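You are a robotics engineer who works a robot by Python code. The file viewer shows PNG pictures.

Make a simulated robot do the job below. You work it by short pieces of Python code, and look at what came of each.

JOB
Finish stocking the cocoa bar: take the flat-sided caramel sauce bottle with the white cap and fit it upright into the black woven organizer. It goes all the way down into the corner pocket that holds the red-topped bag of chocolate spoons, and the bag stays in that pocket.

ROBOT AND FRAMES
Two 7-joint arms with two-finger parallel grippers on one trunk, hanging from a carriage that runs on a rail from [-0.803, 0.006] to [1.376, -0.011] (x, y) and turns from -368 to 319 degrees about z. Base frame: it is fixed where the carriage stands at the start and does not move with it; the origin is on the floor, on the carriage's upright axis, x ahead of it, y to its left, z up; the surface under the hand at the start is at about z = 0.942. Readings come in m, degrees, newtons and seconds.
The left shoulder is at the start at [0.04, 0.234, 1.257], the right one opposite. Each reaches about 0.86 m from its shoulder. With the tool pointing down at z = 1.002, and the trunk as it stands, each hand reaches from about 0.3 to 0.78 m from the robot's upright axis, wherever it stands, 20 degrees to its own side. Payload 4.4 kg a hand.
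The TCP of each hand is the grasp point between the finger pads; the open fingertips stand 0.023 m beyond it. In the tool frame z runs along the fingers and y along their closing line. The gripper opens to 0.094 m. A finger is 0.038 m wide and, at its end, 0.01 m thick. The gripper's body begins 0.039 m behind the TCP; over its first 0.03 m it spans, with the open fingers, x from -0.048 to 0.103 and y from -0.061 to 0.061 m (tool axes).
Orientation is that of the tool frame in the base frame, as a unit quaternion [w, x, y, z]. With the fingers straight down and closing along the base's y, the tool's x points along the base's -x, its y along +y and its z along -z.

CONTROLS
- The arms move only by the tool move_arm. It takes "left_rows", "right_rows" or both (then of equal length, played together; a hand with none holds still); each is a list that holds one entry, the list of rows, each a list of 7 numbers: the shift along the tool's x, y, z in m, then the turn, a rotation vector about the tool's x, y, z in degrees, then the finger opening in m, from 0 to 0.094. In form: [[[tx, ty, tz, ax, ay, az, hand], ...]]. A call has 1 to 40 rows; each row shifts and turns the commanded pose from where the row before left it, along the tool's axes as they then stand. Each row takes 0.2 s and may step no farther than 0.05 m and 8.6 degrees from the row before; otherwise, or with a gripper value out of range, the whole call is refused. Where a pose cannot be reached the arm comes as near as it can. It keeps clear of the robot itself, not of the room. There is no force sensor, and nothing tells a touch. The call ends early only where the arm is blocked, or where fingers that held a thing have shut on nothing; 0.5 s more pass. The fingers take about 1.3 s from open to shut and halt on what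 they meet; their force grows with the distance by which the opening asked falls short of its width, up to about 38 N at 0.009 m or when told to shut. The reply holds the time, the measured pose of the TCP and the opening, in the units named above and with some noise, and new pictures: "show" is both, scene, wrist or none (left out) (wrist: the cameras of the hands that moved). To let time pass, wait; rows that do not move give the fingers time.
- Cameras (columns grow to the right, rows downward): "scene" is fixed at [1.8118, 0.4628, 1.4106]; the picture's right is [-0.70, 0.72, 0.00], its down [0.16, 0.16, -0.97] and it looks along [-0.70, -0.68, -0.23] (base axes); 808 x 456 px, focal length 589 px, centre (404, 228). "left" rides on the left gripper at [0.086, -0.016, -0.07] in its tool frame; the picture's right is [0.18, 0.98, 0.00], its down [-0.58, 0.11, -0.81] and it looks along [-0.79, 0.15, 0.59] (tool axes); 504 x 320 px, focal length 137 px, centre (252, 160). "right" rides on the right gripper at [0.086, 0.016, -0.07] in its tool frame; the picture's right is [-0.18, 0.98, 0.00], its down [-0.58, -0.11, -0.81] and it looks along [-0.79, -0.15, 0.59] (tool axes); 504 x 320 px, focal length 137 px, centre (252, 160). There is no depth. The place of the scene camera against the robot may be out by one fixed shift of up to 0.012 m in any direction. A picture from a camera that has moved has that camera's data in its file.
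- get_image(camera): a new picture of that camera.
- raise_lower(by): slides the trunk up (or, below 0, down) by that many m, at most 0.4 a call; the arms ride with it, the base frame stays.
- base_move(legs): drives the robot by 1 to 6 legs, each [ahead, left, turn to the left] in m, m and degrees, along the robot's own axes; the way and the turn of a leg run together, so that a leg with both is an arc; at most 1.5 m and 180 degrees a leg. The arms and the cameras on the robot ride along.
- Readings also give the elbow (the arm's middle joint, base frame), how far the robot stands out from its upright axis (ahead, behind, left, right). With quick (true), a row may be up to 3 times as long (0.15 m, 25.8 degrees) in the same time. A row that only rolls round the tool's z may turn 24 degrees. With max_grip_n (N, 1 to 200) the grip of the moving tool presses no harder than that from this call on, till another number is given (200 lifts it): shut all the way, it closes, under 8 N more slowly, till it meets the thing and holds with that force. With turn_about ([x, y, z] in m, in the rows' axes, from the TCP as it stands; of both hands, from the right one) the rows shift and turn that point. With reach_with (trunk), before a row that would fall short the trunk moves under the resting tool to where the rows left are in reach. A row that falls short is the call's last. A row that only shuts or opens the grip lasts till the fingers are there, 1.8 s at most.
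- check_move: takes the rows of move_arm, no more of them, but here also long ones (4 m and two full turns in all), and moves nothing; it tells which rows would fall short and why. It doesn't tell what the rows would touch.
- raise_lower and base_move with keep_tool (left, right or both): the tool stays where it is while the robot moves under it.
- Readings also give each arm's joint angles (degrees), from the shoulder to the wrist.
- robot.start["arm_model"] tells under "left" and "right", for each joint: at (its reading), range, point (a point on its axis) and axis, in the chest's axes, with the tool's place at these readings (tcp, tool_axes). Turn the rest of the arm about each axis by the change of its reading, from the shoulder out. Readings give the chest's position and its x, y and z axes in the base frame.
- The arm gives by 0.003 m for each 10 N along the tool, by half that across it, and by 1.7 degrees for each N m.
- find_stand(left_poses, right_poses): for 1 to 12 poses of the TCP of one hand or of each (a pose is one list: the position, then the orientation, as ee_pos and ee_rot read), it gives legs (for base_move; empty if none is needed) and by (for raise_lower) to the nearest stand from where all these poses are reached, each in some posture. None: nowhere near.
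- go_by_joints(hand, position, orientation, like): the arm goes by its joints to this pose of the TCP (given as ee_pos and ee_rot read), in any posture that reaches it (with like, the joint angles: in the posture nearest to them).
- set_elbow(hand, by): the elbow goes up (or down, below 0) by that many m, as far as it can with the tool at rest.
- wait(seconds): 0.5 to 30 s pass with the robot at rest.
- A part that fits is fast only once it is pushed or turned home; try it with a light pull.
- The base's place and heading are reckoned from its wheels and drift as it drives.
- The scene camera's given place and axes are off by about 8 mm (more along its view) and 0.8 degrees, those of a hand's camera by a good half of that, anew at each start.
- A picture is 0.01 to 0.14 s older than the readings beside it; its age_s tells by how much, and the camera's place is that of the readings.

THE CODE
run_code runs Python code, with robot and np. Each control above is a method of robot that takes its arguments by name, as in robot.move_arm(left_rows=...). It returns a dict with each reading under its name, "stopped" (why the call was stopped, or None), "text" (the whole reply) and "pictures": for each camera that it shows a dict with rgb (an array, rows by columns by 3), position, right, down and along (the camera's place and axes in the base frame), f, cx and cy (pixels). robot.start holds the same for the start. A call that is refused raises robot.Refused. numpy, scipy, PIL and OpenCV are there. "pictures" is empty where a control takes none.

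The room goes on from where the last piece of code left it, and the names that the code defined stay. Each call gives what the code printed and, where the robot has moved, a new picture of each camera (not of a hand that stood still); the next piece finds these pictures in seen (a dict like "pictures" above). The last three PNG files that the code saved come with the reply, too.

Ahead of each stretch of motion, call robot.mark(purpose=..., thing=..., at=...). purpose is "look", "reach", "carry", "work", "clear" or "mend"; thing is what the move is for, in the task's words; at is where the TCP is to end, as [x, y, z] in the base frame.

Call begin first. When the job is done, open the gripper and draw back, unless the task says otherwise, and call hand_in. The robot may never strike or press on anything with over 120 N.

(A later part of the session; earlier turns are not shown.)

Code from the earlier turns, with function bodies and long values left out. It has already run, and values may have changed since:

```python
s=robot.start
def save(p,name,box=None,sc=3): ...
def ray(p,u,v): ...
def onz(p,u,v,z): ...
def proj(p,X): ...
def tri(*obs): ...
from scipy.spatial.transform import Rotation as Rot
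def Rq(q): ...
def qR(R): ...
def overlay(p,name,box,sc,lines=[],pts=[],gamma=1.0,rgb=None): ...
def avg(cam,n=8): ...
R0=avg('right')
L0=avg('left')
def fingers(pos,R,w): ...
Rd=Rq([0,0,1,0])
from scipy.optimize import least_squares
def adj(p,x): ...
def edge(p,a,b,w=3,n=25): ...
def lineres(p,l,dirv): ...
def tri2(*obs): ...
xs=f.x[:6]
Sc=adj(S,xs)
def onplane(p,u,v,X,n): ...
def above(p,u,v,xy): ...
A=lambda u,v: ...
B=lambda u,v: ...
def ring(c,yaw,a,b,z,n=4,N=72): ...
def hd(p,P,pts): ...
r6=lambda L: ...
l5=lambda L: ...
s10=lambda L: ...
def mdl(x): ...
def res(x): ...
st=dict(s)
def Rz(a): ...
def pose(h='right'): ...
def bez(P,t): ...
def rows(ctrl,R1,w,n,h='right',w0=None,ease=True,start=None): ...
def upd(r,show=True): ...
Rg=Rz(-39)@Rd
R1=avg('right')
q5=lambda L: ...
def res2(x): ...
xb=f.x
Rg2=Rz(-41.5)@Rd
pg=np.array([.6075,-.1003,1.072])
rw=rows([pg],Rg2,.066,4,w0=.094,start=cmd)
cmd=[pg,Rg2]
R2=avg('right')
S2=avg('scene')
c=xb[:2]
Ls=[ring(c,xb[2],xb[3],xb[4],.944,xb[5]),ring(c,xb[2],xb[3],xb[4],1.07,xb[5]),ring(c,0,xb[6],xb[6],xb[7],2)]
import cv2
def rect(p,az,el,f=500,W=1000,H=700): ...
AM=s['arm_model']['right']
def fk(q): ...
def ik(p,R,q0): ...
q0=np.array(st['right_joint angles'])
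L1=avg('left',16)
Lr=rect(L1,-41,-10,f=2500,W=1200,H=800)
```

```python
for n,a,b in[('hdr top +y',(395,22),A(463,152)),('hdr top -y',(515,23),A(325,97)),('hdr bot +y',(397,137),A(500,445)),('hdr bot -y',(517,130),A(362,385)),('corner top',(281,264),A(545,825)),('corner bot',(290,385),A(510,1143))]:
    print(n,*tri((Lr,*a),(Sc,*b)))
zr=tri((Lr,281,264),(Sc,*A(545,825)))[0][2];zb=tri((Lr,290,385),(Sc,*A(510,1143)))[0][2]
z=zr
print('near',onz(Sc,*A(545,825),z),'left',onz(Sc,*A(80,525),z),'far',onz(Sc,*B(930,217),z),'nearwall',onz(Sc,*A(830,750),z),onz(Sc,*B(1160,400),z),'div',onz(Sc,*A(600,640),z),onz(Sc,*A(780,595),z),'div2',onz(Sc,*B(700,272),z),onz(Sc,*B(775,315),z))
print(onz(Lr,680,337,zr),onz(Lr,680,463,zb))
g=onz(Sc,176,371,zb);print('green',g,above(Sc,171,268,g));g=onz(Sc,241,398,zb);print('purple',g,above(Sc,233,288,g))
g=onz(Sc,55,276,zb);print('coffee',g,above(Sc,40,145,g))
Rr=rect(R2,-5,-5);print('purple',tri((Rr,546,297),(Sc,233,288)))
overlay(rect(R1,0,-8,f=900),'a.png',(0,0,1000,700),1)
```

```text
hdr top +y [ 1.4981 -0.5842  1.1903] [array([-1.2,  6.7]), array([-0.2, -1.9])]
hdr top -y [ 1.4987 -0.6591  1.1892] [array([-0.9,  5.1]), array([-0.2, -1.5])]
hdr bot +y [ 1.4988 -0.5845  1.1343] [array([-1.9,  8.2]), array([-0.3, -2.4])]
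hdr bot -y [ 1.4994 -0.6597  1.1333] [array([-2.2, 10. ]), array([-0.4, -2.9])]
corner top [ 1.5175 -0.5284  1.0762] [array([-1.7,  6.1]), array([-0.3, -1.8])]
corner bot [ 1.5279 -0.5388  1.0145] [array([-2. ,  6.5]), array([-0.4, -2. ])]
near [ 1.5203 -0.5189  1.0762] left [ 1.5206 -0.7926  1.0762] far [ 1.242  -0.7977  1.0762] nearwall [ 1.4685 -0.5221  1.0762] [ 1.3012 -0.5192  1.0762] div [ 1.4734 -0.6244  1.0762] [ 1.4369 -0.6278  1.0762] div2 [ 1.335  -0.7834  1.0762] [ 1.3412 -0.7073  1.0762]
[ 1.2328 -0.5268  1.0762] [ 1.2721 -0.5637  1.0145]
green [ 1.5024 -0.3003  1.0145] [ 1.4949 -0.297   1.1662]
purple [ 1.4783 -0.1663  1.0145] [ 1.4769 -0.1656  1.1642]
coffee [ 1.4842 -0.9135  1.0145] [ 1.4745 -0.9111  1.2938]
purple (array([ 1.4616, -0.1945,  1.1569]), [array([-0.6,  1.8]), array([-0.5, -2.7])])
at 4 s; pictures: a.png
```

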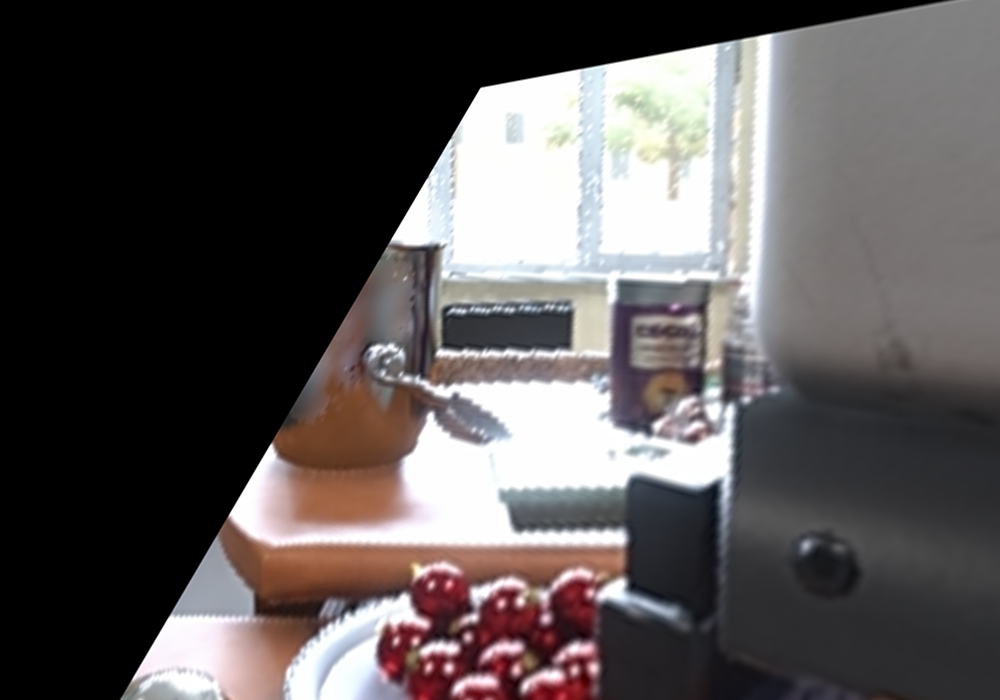

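```python
robot.mark(purpose='carry',thing='caramel sauce bottle',at=[1.455,-.58,1.14])
r=upd(robot.raise_lower(by=.35))
S3=avg('scene',4);R3=avg('right',4)
overlay(adj(S3,xs),'a.png',(540,0,808,320),3.5)
overlay(R3,'b.png',(130,30,380,230),4,gamma=.8)
```

```text
t: 8.8
left_ee_pos: [0.6007, 0.1554, 1.5025]
left_ee_rot: [0.0, 0.0, 1.0, 0.0]
left_grip_width: 0.0942
left_joint angles: [75.7, 24.1, -55.8, 81.9, 71.4, -115.2, 49.7]
left_elbow: [0.3849, 0.364, 1.5344]
right_ee_pos: [0.606, -0.1015, 1.4215]
right_ee_rot: [-0.001, 0.353, 0.936, -0.001]
right_grip_width: 0.0427
right_joint angles: [82.0, 22.5, -80.5, 78.5, 81.6, -94.9, 96.4]
right_elbow: [0.3945, -0.3473, 1.5627]
trunk travel left (down, up): [-0.744, 0.026]
robot x, y, heading: [0.0023, -0.0018, -0.3]
stands out: [0.66, 0.094, 0.447, 0.425]
chest position: [-0.0008, -0.0005, 1.605]
chest axes: [[1.0, 0.0, -0.0001], [0.0, 1.0, 0.0], [0.0001, 0.0, 1.0]]
at 9 s; pictures: scene, right, left, a.png, b.png
```

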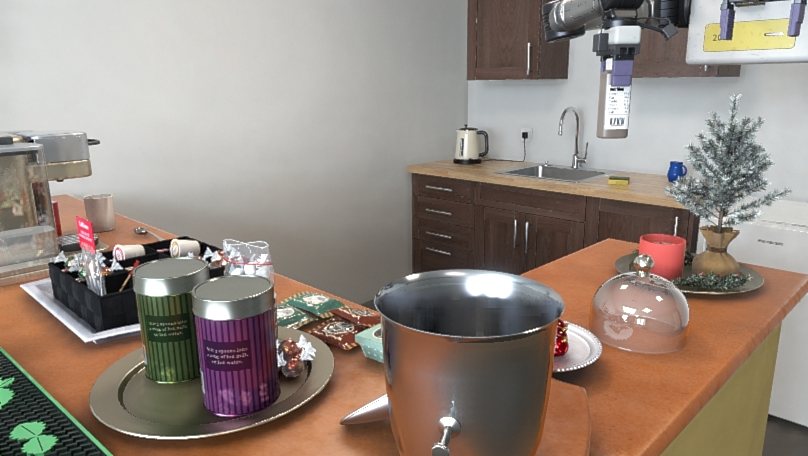

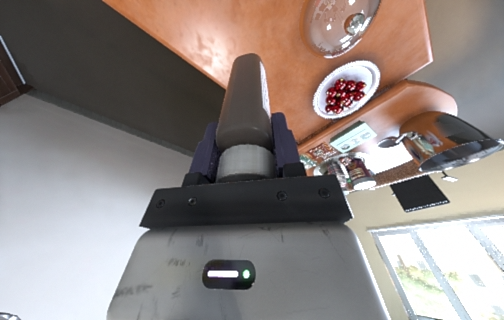

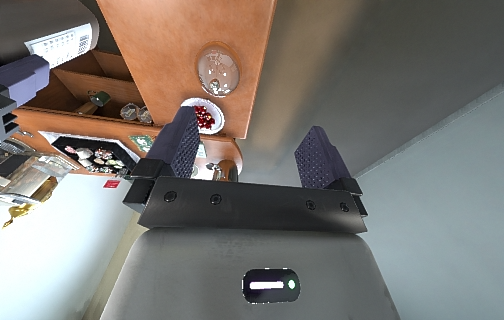

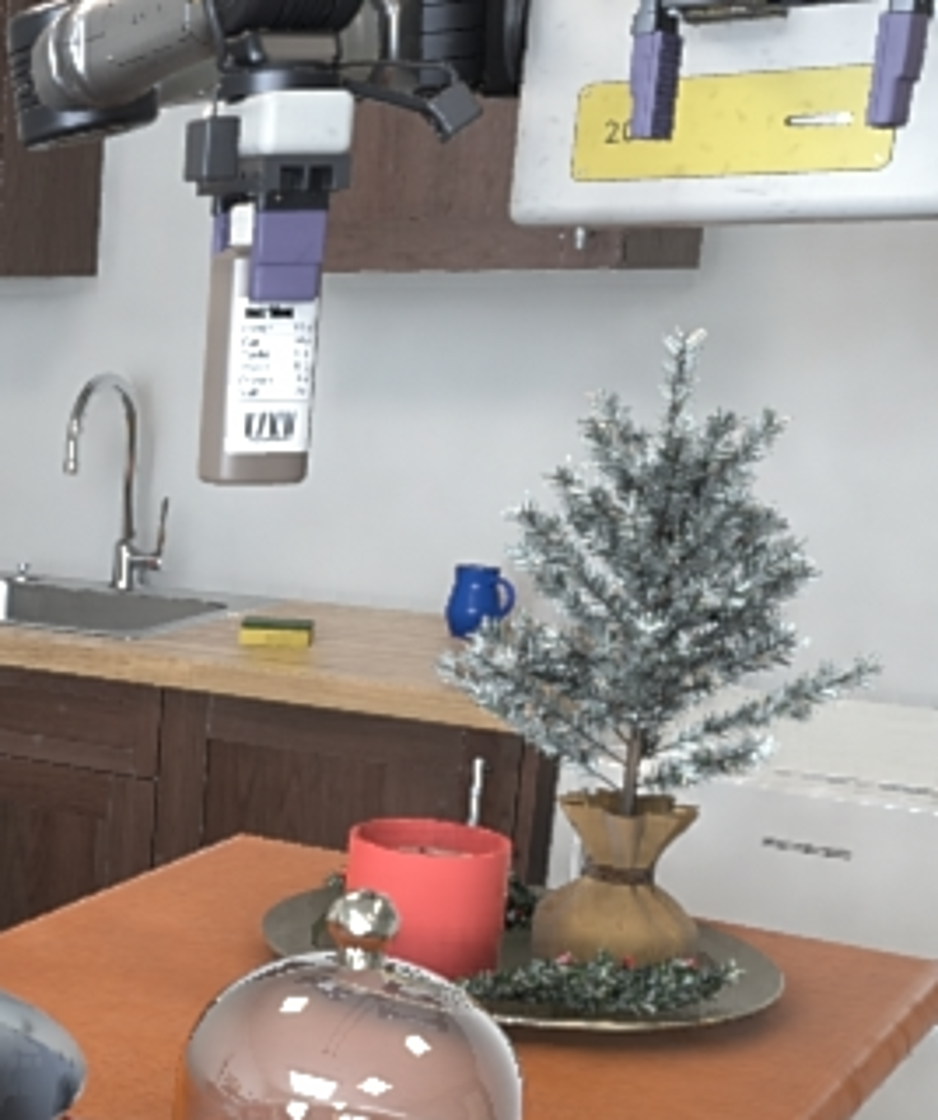

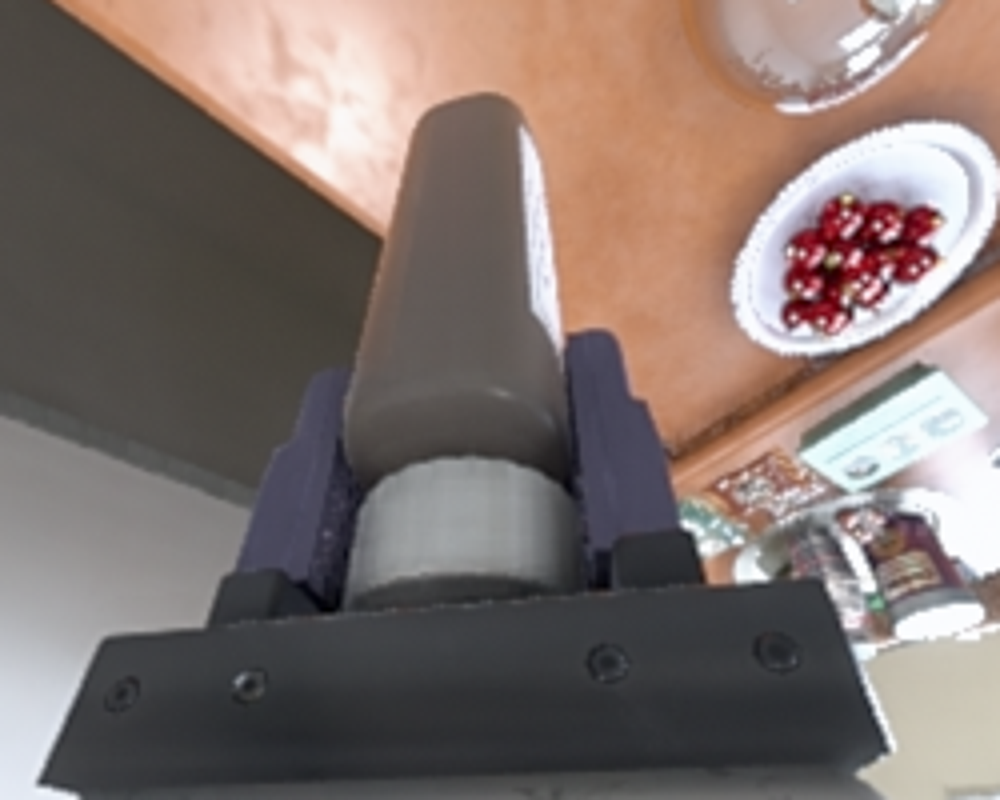

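```python
L3=avg('left',16)
Lr3=rect(L3,-41,-24,f=2500,W=1200,H=800)
overlay(Lr3,'a.png',(0,0,1200,800),1,gamma=.7,pts=[[1.4981,-.5842,1.1903],[1.4987,-.6591,1.1892],[1.5175,-.5284,1.0762]])
for bx,hd_,cz in[(1.11,-52,1.47),(1.13,-52,1.47),(1.13,-52,1.5)]:
    for z in(1.29,1.135):
        q,e=ik(Rz(-hd_)@(np.array([1.46,-.59,z])-[bx,-.01,cz]),Rz(-90-hd_)@Rd,q0);print(bx,hd_,z,q.round(0),round(e,2),Rz(hd_)@fk(q)[2]+[bx,-.01,cz])
```

```text
1.11 -52 1.29 [ 84.  11. -81.  55.  81. -93.  80.] 0.0 [ 1.1444 -0.5057  1.4378]
1.11 -52 1.135 [ 73.   7. -85.  44.  76. -80.  75.] 0.0 [ 1.1596 -0.4783  1.3619]
1.13 -52 1.29 [ 84.  15. -80.  61.  81. -94.  83.] 0.0 [ 1.1414 -0.5183  1.4348]
1.13 -52 1.135 [ 72.  12. -85.  51.  75. -80.  78.] 0.0 [ 1.1536 -0.4943  1.3593]
1.13 -52 1.29 [ 81.  15. -81.  60.  80. -91.  82.] 0.0 [ 1.1414 -0.5163  1.4497]
1.13 -52 1.135 [ 70.  10. -86.  47.  75. -78.  76.] 0.0 [ 1.1605 -0.4847  1.3753]
at 9 s; pictures: a.png
```

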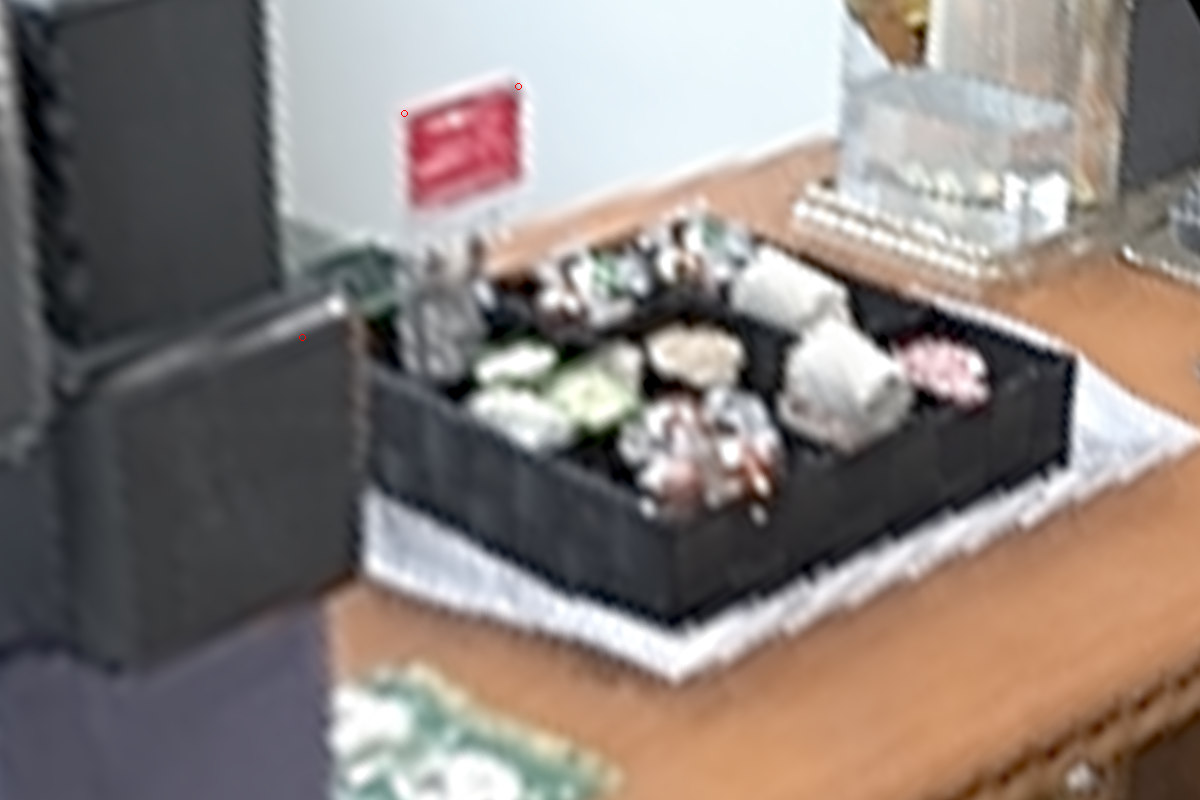

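```python
r=upd(robot.base_move(legs=[[1.12,.345,-52]]))
S4=avg('scene',8);R4=avg('right',16);L4=avg('left',16)
def top(p,c,z,half=.12,N=1000):
    # picture warped on the plane z; seen from the robot's side: up = -y, right = -x
    u,v=np.meshgrid(np.arange(N)+.5,np.arange(N)+.5);k=2*half/N
    X=np.stack([c[0]-(u-N/2)*k,c[1]+(v-N/2)*k,np.full_like(u,z)],-1)
    uv=proj(p,X).astype('float32')-.5;o=p['position']
    return dict(rgb=cv2.remap(np.asarray(p['rgb']).astype('float32'),uv[...,0],uv[...,1],cv2.INTER_CUBIC).clip(0,255),position=o,right=np.array([-1.,0,0]),down=np.array([0,1.,0]),along=np.array([0,0,-1.]),f=(o[2]-z)/k,cx=N/2-(o[0]-c[0])/k,cy=N/2+(o[1]-c[1])/k)
TR4=top(R4,(1.42,-.62),1.07,.2);TL4=top(L4,(1.42,-.62),1.07,.2)
overlay(TR4,'a.png',(0,0,1000,1000),1,gamma=.55);overlay(TL4,'b.png',(0,0,1000,1000),1,gamma=.55)
```

```text
t: 14.6
left_ee_pos: [1.6021, -0.3888, 1.5037]
left_ee_rot: [-0.001, 0.44, 0.898, 0.001]
left_grip_width: 0.0942
left_joint angles: [75.7, 24.0, -55.8, 81.9, 71.5, -115.2, 49.7]
left_elbow: [1.6358, -0.0896, 1.5389]
right_ee_pos: [1.4026, -0.5499, 1.4217]
right_ee_rot: [-0.002, 0.728, 0.686, -0.001]
right_grip_width: 0.0427
right_joint angles: [82.1, 22.5, -80.5, 78.5, 81.6, -95.0, 96.4]
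right_elbow: [1.0789, -0.5348, 1.5607]
trunk travel left (down, up): [-0.743, 0.027]
robot x, y, heading: [1.1089, -0.0072, -52.1]
stands out: [0.66, 0.094, 0.448, 0.425]
chest position: [1.1106, -0.0075, 1.6052]
chest axes: [[0.6134, -0.7898, -0.0005], [0.7898, 0.6134, 0.0003], [0.0, -0.0005, 1.0]]
cut short: leg 1
at 15 s; pictures: scene, right, left, a.png, b.png
```

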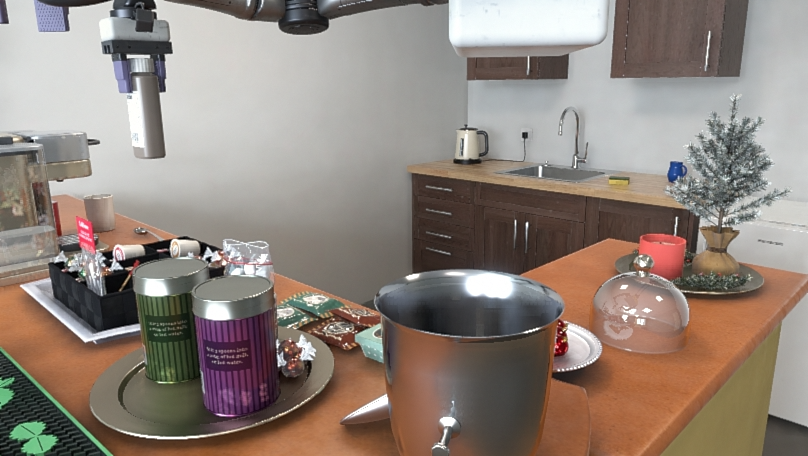

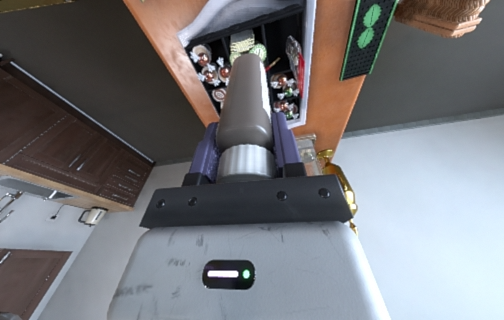

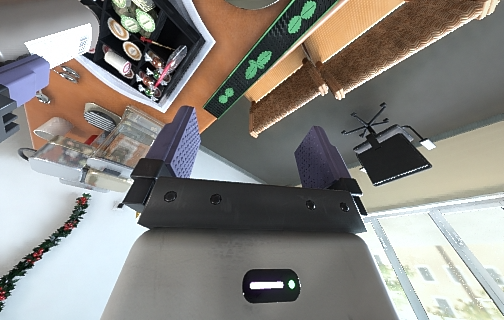

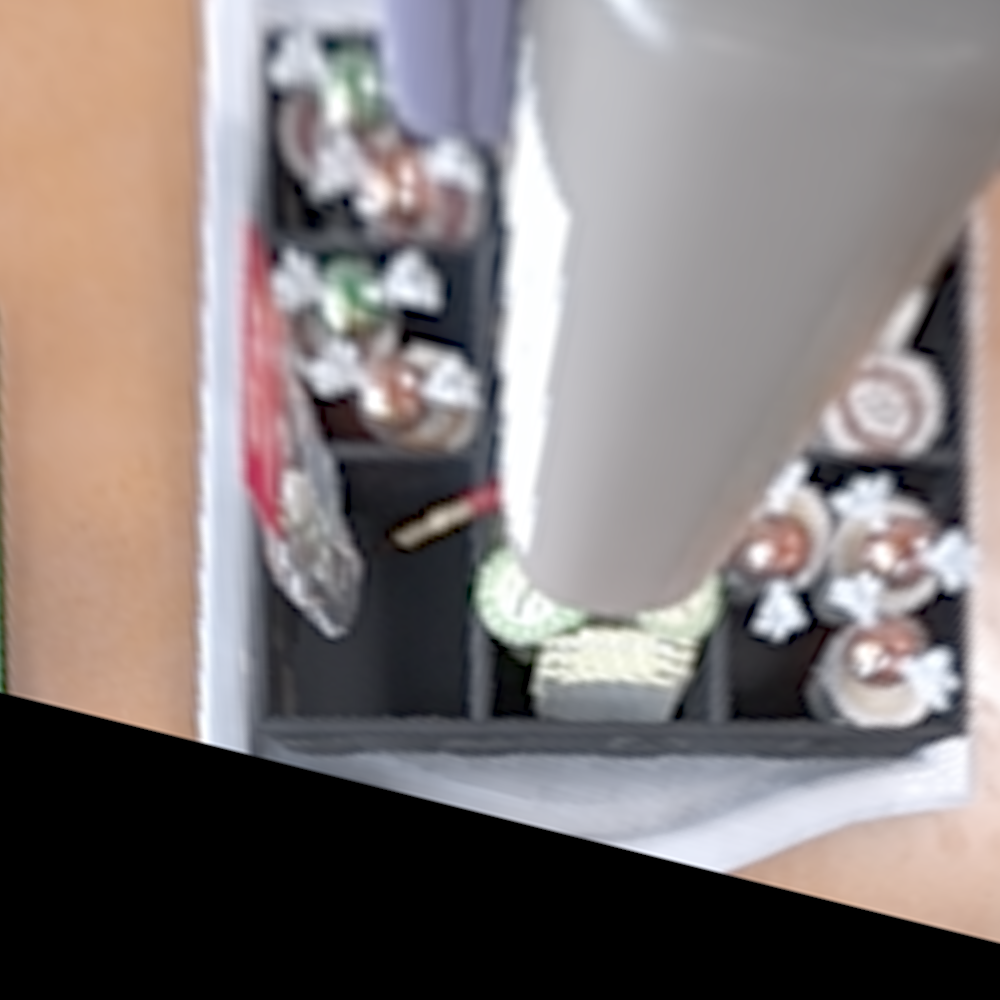

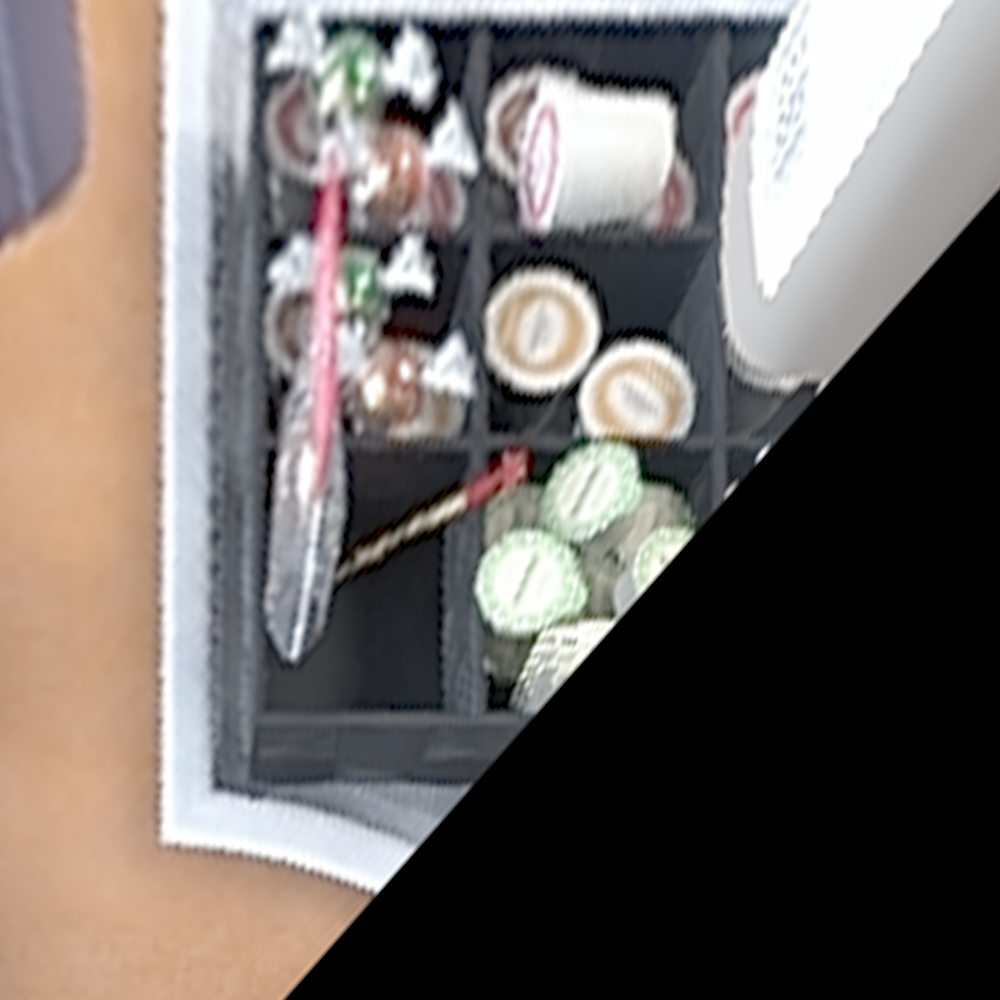

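```python
S4c=adj(S4,xs)
print('stick top',tri((TL4,522,462),(S4c,*A(880,500))))
r=upd(robot.raise_lower(by=-.15))
S5=avg('scene',12);R5=avg('right',20);L5=avg('left',20)
TR5=top(R5,(1.46,-.61),1.07,.125);TL5=top(L5,(1.46,-.61),1.07,.125)
overlay(TR5,'a.png',(0,0,1000,1000),1,gamma=.5);overlay(TL5,'b.png',(0,0,1000,1000),1,gamma=.5)
def bottle(p,R,a=.031,b=.0215):
    return [p+ring((0,0),0,a,b,z,3.3)@R.T for z in(.13,.0)]
overlay(adj(S5,xs),'c.png',(30,110,230,345),5,bottle(*pose())+fingers(*pose(),.0427),gamma=.6)
```

```text
stick top (array([ 1.4172, -0.621 ,  1.0936]), [array([-0.3, -0.1]), array([ 0., -0.])])
t: 17.0
left_ee_pos: [1.6015, -0.3892, 1.3554]
left_ee_rot: [0.0, 0.44, 0.898, 0.001]
left_grip_width: 0.0942
left_joint angles: [75.8, 24.0, -55.7, 82.0, 71.5, -115.3, 49.8]
left_elbow: [1.6379, -0.0959, 1.3834]
right_ee_pos: [1.4031, -0.5497, 1.2735]
right_ee_rot: [-0.002, 0.728, 0.686, -0.001]
right_grip_width: 0.0427
right_joint angles: [82.2, 22.5, -80.5, 78.4, 81.7, -95.0, 96.4]
right_elbow: [1.0784, -0.5361, 1.4096]
trunk travel left (down, up): [-0.593, 0.177]
robot x, y, heading: [1.1088, -0.0074, -52.1]
stands out: [0.661, 0.094, 0.447, 0.425]
chest position: [1.1111, -0.009, 1.4554]
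chest axes: [[0.6134, -0.7897, -0.0001], [0.7897, 0.6134, 0.0], [0.0, -0.0001, 1.0]]
at 17 s; pictures: scene, right, left, a.png, b.png, c.png
```

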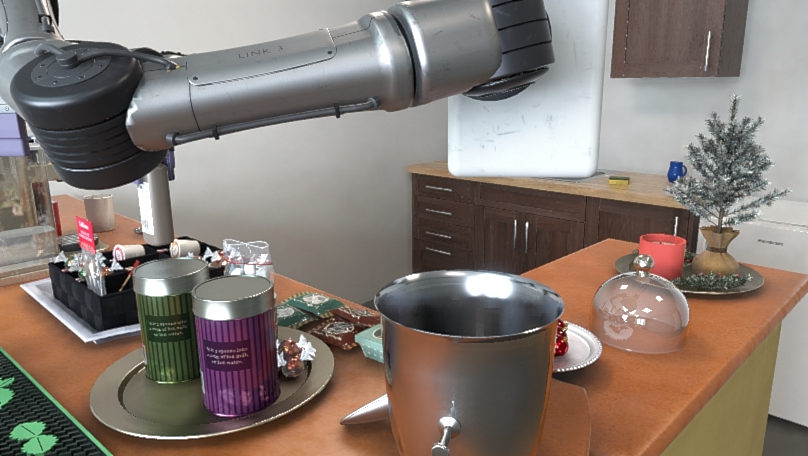

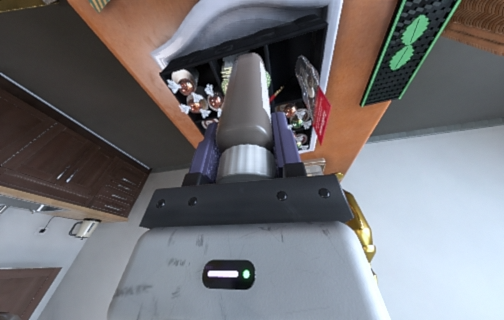

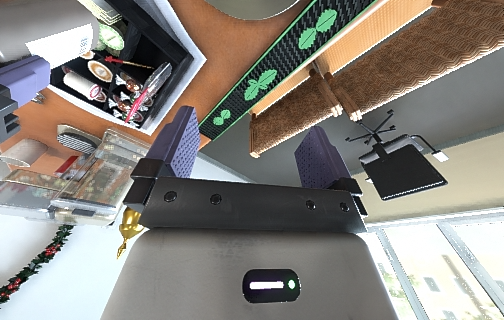

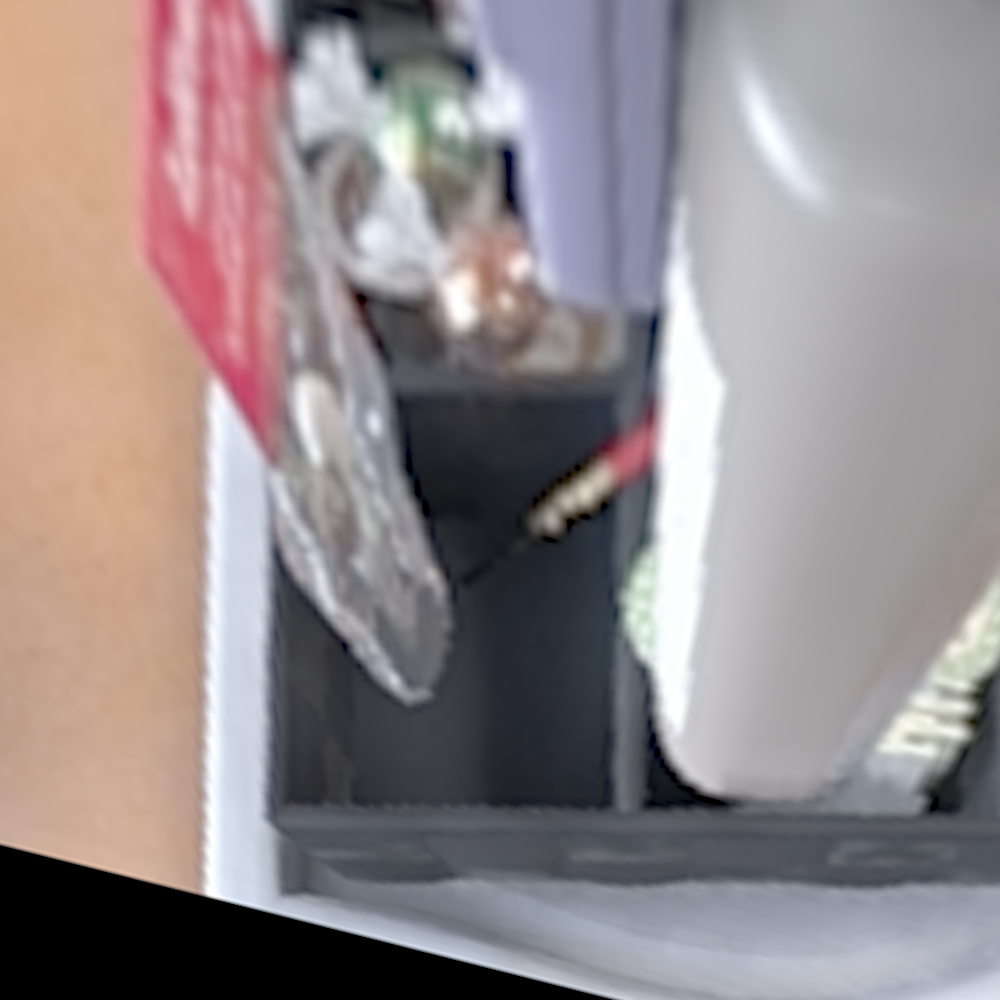

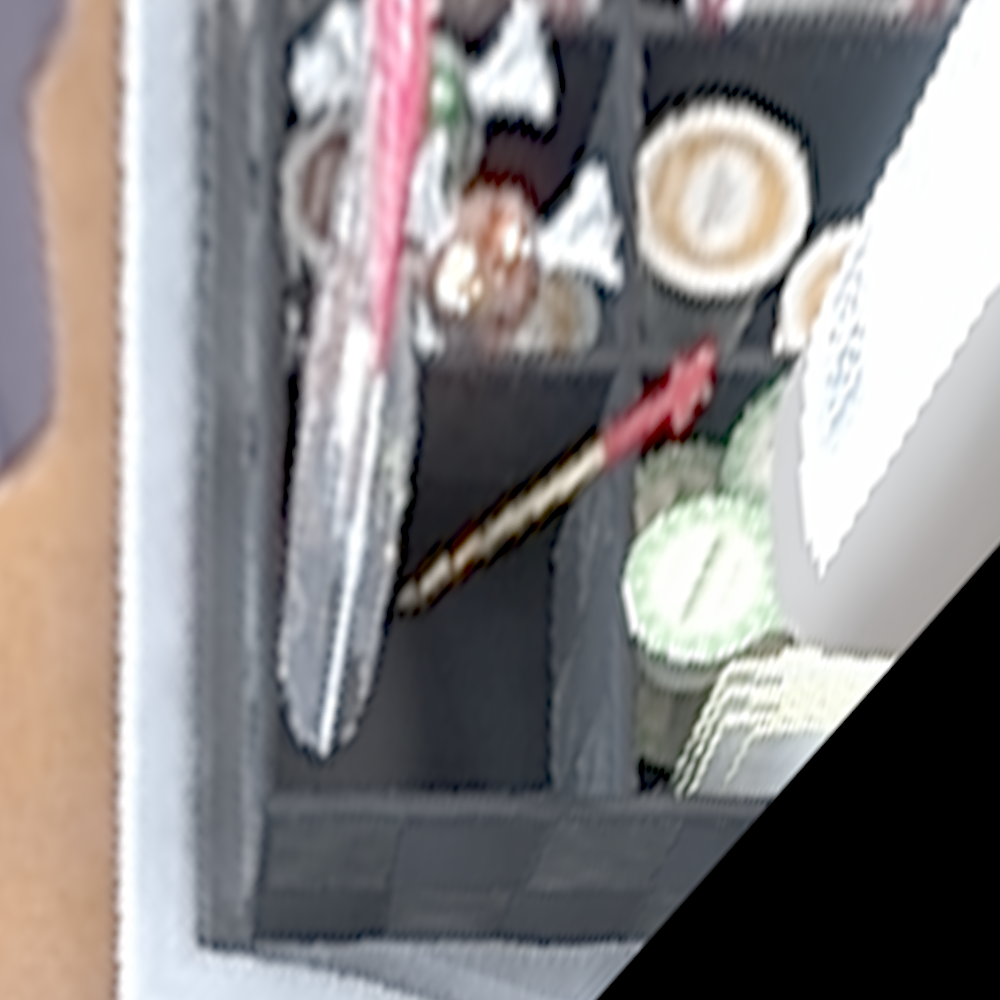

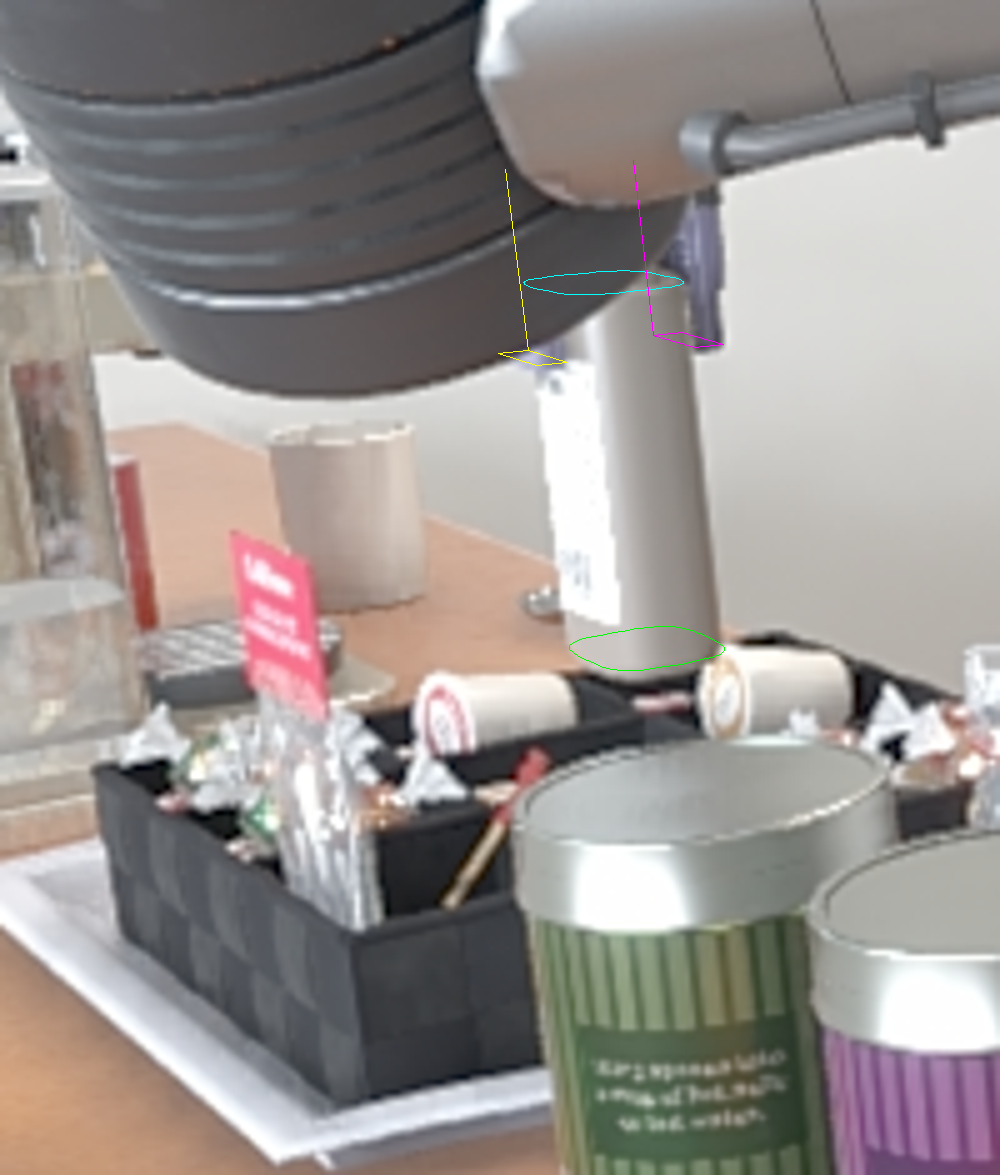

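```python
S5c=adj(S5,xs)
cams=dict(TR5=(TR5,R5,'r'),TR4=(TR4,R4,'r'),TL5=(TL5,L5,'l'),TL4=(TL4,L4,'l'))
def raw(n,u,v):
    T,p,k=cams[n];o,d=ray(T,u,v);return (k,p,*proj(p,o+d))
F=dict(
 jn=[raw('TR5',628,815),raw('TL5',622,800),raw('TR4',479,724),raw('TL4',476,716)],
 jf=[raw('TR5',630,383),raw('TL5',628,362),raw('TR4',483,452),raw('TL4',478,443)],
 corner=[raw('TR5',272,828),raw('TL5',262,810),raw('TR4',258,728),raw('TL4',253,724),('s',S5c,*A(545,825))],
 cornerb=[raw('TL5',255,942),('s',S5c,*A(510,1143))],
 bagtip=[raw('TR5',412,703),raw('TL5',322,755),raw('TR4',335,638),raw('TL4',291,662)],
 htop=[raw('TR5',140,255),('s',S5c,*A(463,152))],
 hbot=[raw('TR5',275,468),raw('TL5',382,372),('s',S5c,*A(500,445))],
 red=[raw('TR5',608,465),raw('TL5',603,452),raw('TL4',468,497),raw('TR4',470,505),('s',S5c,*A(808,620))],
 stop=[raw('TL5',708,365),raw('TL4',524,462),('s',S5c,*A(880,500))],
 truffle=[raw('TR5',487,283),raw('TL5',485,258),raw('TL4',388,385),raw('TR4',390,397)])
del F['cornerb']
for k,o in F.items(): print(k,*tri(*[a[1:] for a in o]))
def cor(k,p,x): return adj(p,x[dict(r=slice(0,6),l=slice(6,12),s=slice(12,18))[k]])
p5,Rt5=pose()
def solid(p,R,y):
    return np.vstack([p+ring((y[0]+y[4]*z,y[1]+y[5]*z),0,y[2],y[3],z,3.3)@R.T for z in(.128,-.003)])
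hR=q5([(515,158),(545,128),(615,113),(660,128),(683,180),(695,320),(483,290),(447,450)])
hL=[raw('TL5',u,v)[2:] for u,v in[(775,520),(782,600),(810,643),(870,655),(780,440)]]
hS=[(30+u/5,110+v/5) for u,v in[(568,645),(625,675),(690,668),(719,640),(703,470),(688,330),(545,480)]]
pri=np.r_[[.003]*3,[.3]*3,[.004]*3,[.3]*3,[.004]*3,[.2]*3]
def res(x):
    r=list(x[:18]/pri)
    for k,o in F.items(): r+=list(np.ravel(tri2(*[(cor(a[0],a[1],x),a[2],a[3]) for a in o])[1])/.6)
    y=x[18:];b=solid(p5,Rt5,y)
    r+=list(hd(cor('r',R5,x),b,hR)/.5)+list(hd(cor('l',L5,x),b,hL)/.8)+list(hd(cor('s',S5c,x),b,hS)/.5)
    r+=list((y-[0,0,.0305,.0215,0,0])/[.002,.0005,.001,.0007,.01,.01])
    return r
f=least_squares(res,np.r_[np.zeros(18),0,0,.0305,.0215,0,0],x_scale=np.r_[pri,[.001]*4,.01,.01],loss='soft_l1');xc=f.x;print(xc,np.round(f.fun,1))
PT={k:tri2(*[(cor(a[0],a[1],xc),a[2],a[3]) for a in o])[0] for k,o in F.items()}
for k,v in PT.items(): print(k,v)
def cz(n,u,v,z): a=raw(n,u,v);return onz(cor(a[0],a[1],xc),a[2],a[3],z)
for z in(1.0,1.005,1.01,1.015): print(z,'floor edge',cz('TL5',550,700,z),'stick foot',cz('TL5',400,612,z),cz('TR5',460,585,z),'bag foot',cz('TL5',385,620,z),cz('TR5',450,615,z))
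zr=PT['jn'][2]
print('rim: near wall inner',cz('TR5',500,806,zr),cz('TL5',500,790,zr),'divider inner',cz('TR5',614,750,zr),cz('TR5',617,420,zr),'far',cz('TR5',500,394,zr),'bag',cz('TR5',395,400,zr),cz('TL5',417,400,zr),'outer inner',cz('TR5',290,780,zr),cz('TL5',280,780,zr))
print('near wall dir',cz('TR4',270,718,zr),cz('TR4',960,728,zr),cz('TL4',480,30,zr),cz('TL4',476,716,zr))
```

```text
jn [ 1.4294 -0.5311  1.074 ] [array([1. , 0.4]), array([-0.6, -1.6]), array([0.6, 0.7]), array([-0.3, -0.8])]
jf [ 1.4283 -0.6393  1.0733] [array([0.5, 0.8]), array([-0.2, -1.1]), array([0.6, 0.4]), array([-0.3, -0.8])]
corner [ 1.5177 -0.5289  1.0726] [array([1. , 1.1]), array([-0.4, -1.5]), array([0.7, 0.1]), array([-0.3, -0.5]), array([-0.3,  0.2])]
bagtip [ 1.4974 -0.5828  1.0056] [array([0.8, 0.3]), array([-0.1, -1.1]), array([0.7, 0.9]), array([-0.4, -0.9])]
htop [ 1.4974 -0.5836  1.1863] [array([0.9, 0.5]), array([0.7, 0.4])]
hbot [ 1.4974 -0.5869  1.1296] [array([0.7, 1.5]), array([ 0.5, -1. ]), array([ 0.4, -0.1])]
red [ 1.4337 -0.6188  1.0721] [array([0.4, 0.5]), array([-0.5, -1. ]), array([ 0.3, -0.2]), array([0.7, 0.5]), array([ 0.9, -0.1])]
stop [ 1.4166 -0.6219  1.0935] [array([ 0.2, -0.4]), array([0. , 0.4]), array([ 0.2, -0.2])]
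truffle [ 1.4643 -0.66    1.0775] [array([1. , 0.3]), array([-0.1, -1.2]), array([-0.4, -0.7]), array([0.4, 0.8])]
[ 0.0004  0.0045  0.0135 -0.0405  0.1221 -0.0543 -0.0045 -0.0067  0.0127
 -0.2841 -1.2274 -0.0551  0.0029 -0.0008 -0.0021 -0.0425  0.0192 -0.0032
  0.0037  0.      0.0364  0.0201  0.0481  0.0084] [  0.1   1.5   4.5  -0.1   0.4  -0.2  -1.1  -1.7   3.2  -0.9  -4.1  -0.2
   0.7  -0.2  -0.5  -0.2   0.1  -0.    0.2  -0.7  -0.6  -0.2  -0.    0.7
   0.3  -0.1  -0.6  -0.1  -0.    0.8  -0.1  -0.3   0.4   0.2   0.6  -0.1
  -2.1  -1.    0.4  -1.3  -0.3  -0.6  -2.6   1.    0.3  -0.3  -0.4  -0.2
   0.4   0.9   0.1  -0.7   0.4   0.2   0.2   0.2   0.4  -0.7  -0.9   0.1
  -0.3   0.4  -0.8  -0.7  -1.9   0.6   0.8   0.7  -0.   -0.6  -0.5   0.5
  -1.3  -0.3   0.5   0.   -0.4   0.3   0.3  -0.6  -0.3   0.2   0.1   0.1
  -0.4   0.2   0.4   0.3  -0.3   3.6   3.5  -1.8   0.2  -0.2  -1.1  -3.7
  -9.7 -15.3   0.3   0.2   1.3   0.6  -2.1  -0.3   0.5   0.7   1.8   0.1
   5.9  -2.    4.8   0.8]
jn [ 1.4257 -0.5454  1.061 ]
jf [ 1.4243 -0.652   1.0664]
corner [ 1.5141 -0.5408  1.0678]
bagtip [ 1.4938 -0.5954  1.0003]
htop [ 1.4929 -0.5944  1.1844]
hbot [ 1.4935 -0.5965  1.1261]
red [ 1.4296 -0.63    1.0677]
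stop [ 1.4125 -0.6291  1.0904]
truffle [ 1.4603 -0.6715  1.073 ]
1.0 floor edge [ 1.427  -0.6108  1.    ] stick foot [ 1.4706 -0.6374  1.    ] [ 1.4787 -0.6324  1.    ] bag foot [ 1.475  -0.6351  1.    ] [ 1.4818 -0.6231  1.    ]
1.005 floor edge [ 1.4284 -0.6075  1.005 ] stick foot [ 1.4714 -0.6338  1.005 ] [ 1.4779 -0.6301  1.005 ] bag foot [ 1.4758 -0.6315  1.005 ] [ 1.4809 -0.6209  1.005 ]
1.01 floor edge [ 1.4297 -0.6042  1.01  ] stick foot [ 1.4722 -0.6302  1.01  ] [ 1.477  -0.6278  1.01  ] bag foot [ 1.4766 -0.6279  1.01  ] [ 1.48   -0.6188  1.01  ]
1.015 floor edge [ 1.4311 -0.6009  1.015 ] stick foot [ 1.473  -0.6266  1.015 ] [ 1.4762 -0.6255  1.015 ] bag foot [ 1.4773 -0.6243  1.015 ] [ 1.4791 -0.6166  1.015 ]
rim: near wall inner [ 1.458  -0.5481  1.061 ] [ 1.4565 -0.548   1.061 ] divider inner [ 1.429  -0.5624  1.061 ] [ 1.4284 -0.6464  1.061 ] far [ 1.4582 -0.6529  1.061 ] bag [ 1.4849 -0.6513  1.061 ] [ 1.4754 -0.6467  1.061 ] outer inner [ 1.5114 -0.5546  1.061 ] [ 1.5114 -0.5513  1.061 ]
near wall dir [ 1.5103 -0.5469  1.061 ] [ 1.2313 -0.5435  1.061 ] [ 1.4184 -0.8233  1.061 ] [ 1.4254 -0.5458  1.061 ]
at 17 s; pictures: none, as the robot has not moved
```

```python
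print(np.round(hL,1))
b=solid(p5,Rt5,[0,0,.0305,.0215,0,0])
print(hd(R5,b,hR),hd(L5,b,hL),hd(S5c,b,hS))
overlay(L5,'a.png',(0,0,220,150),6,bottle(p5,Rt5),gamma=.6)
overlay(R5,'b.png',(190,10,350,170),6,bottle(p5,Rt5)+fingers(p5,Rt5,.0427),gamma=.6)
```

```text
[[98.1 35.9]
 [98.4 25.6]
 [94.1 16.1]
 [82.4  5.1]
 [95.8 44. ]]
[28.5749 32.6741 33.2792 30.6808 21.7132  3.0955 11.3143 11.724 ] [-2.0118 -1.9316 -0.8836 -0.6749 -1.8117] [ 0.3289  2.0538  2.3225 -0.8497 -0.2634 -0.1429  0.7195]
at 17 s; pictures: a.png, b.png
```

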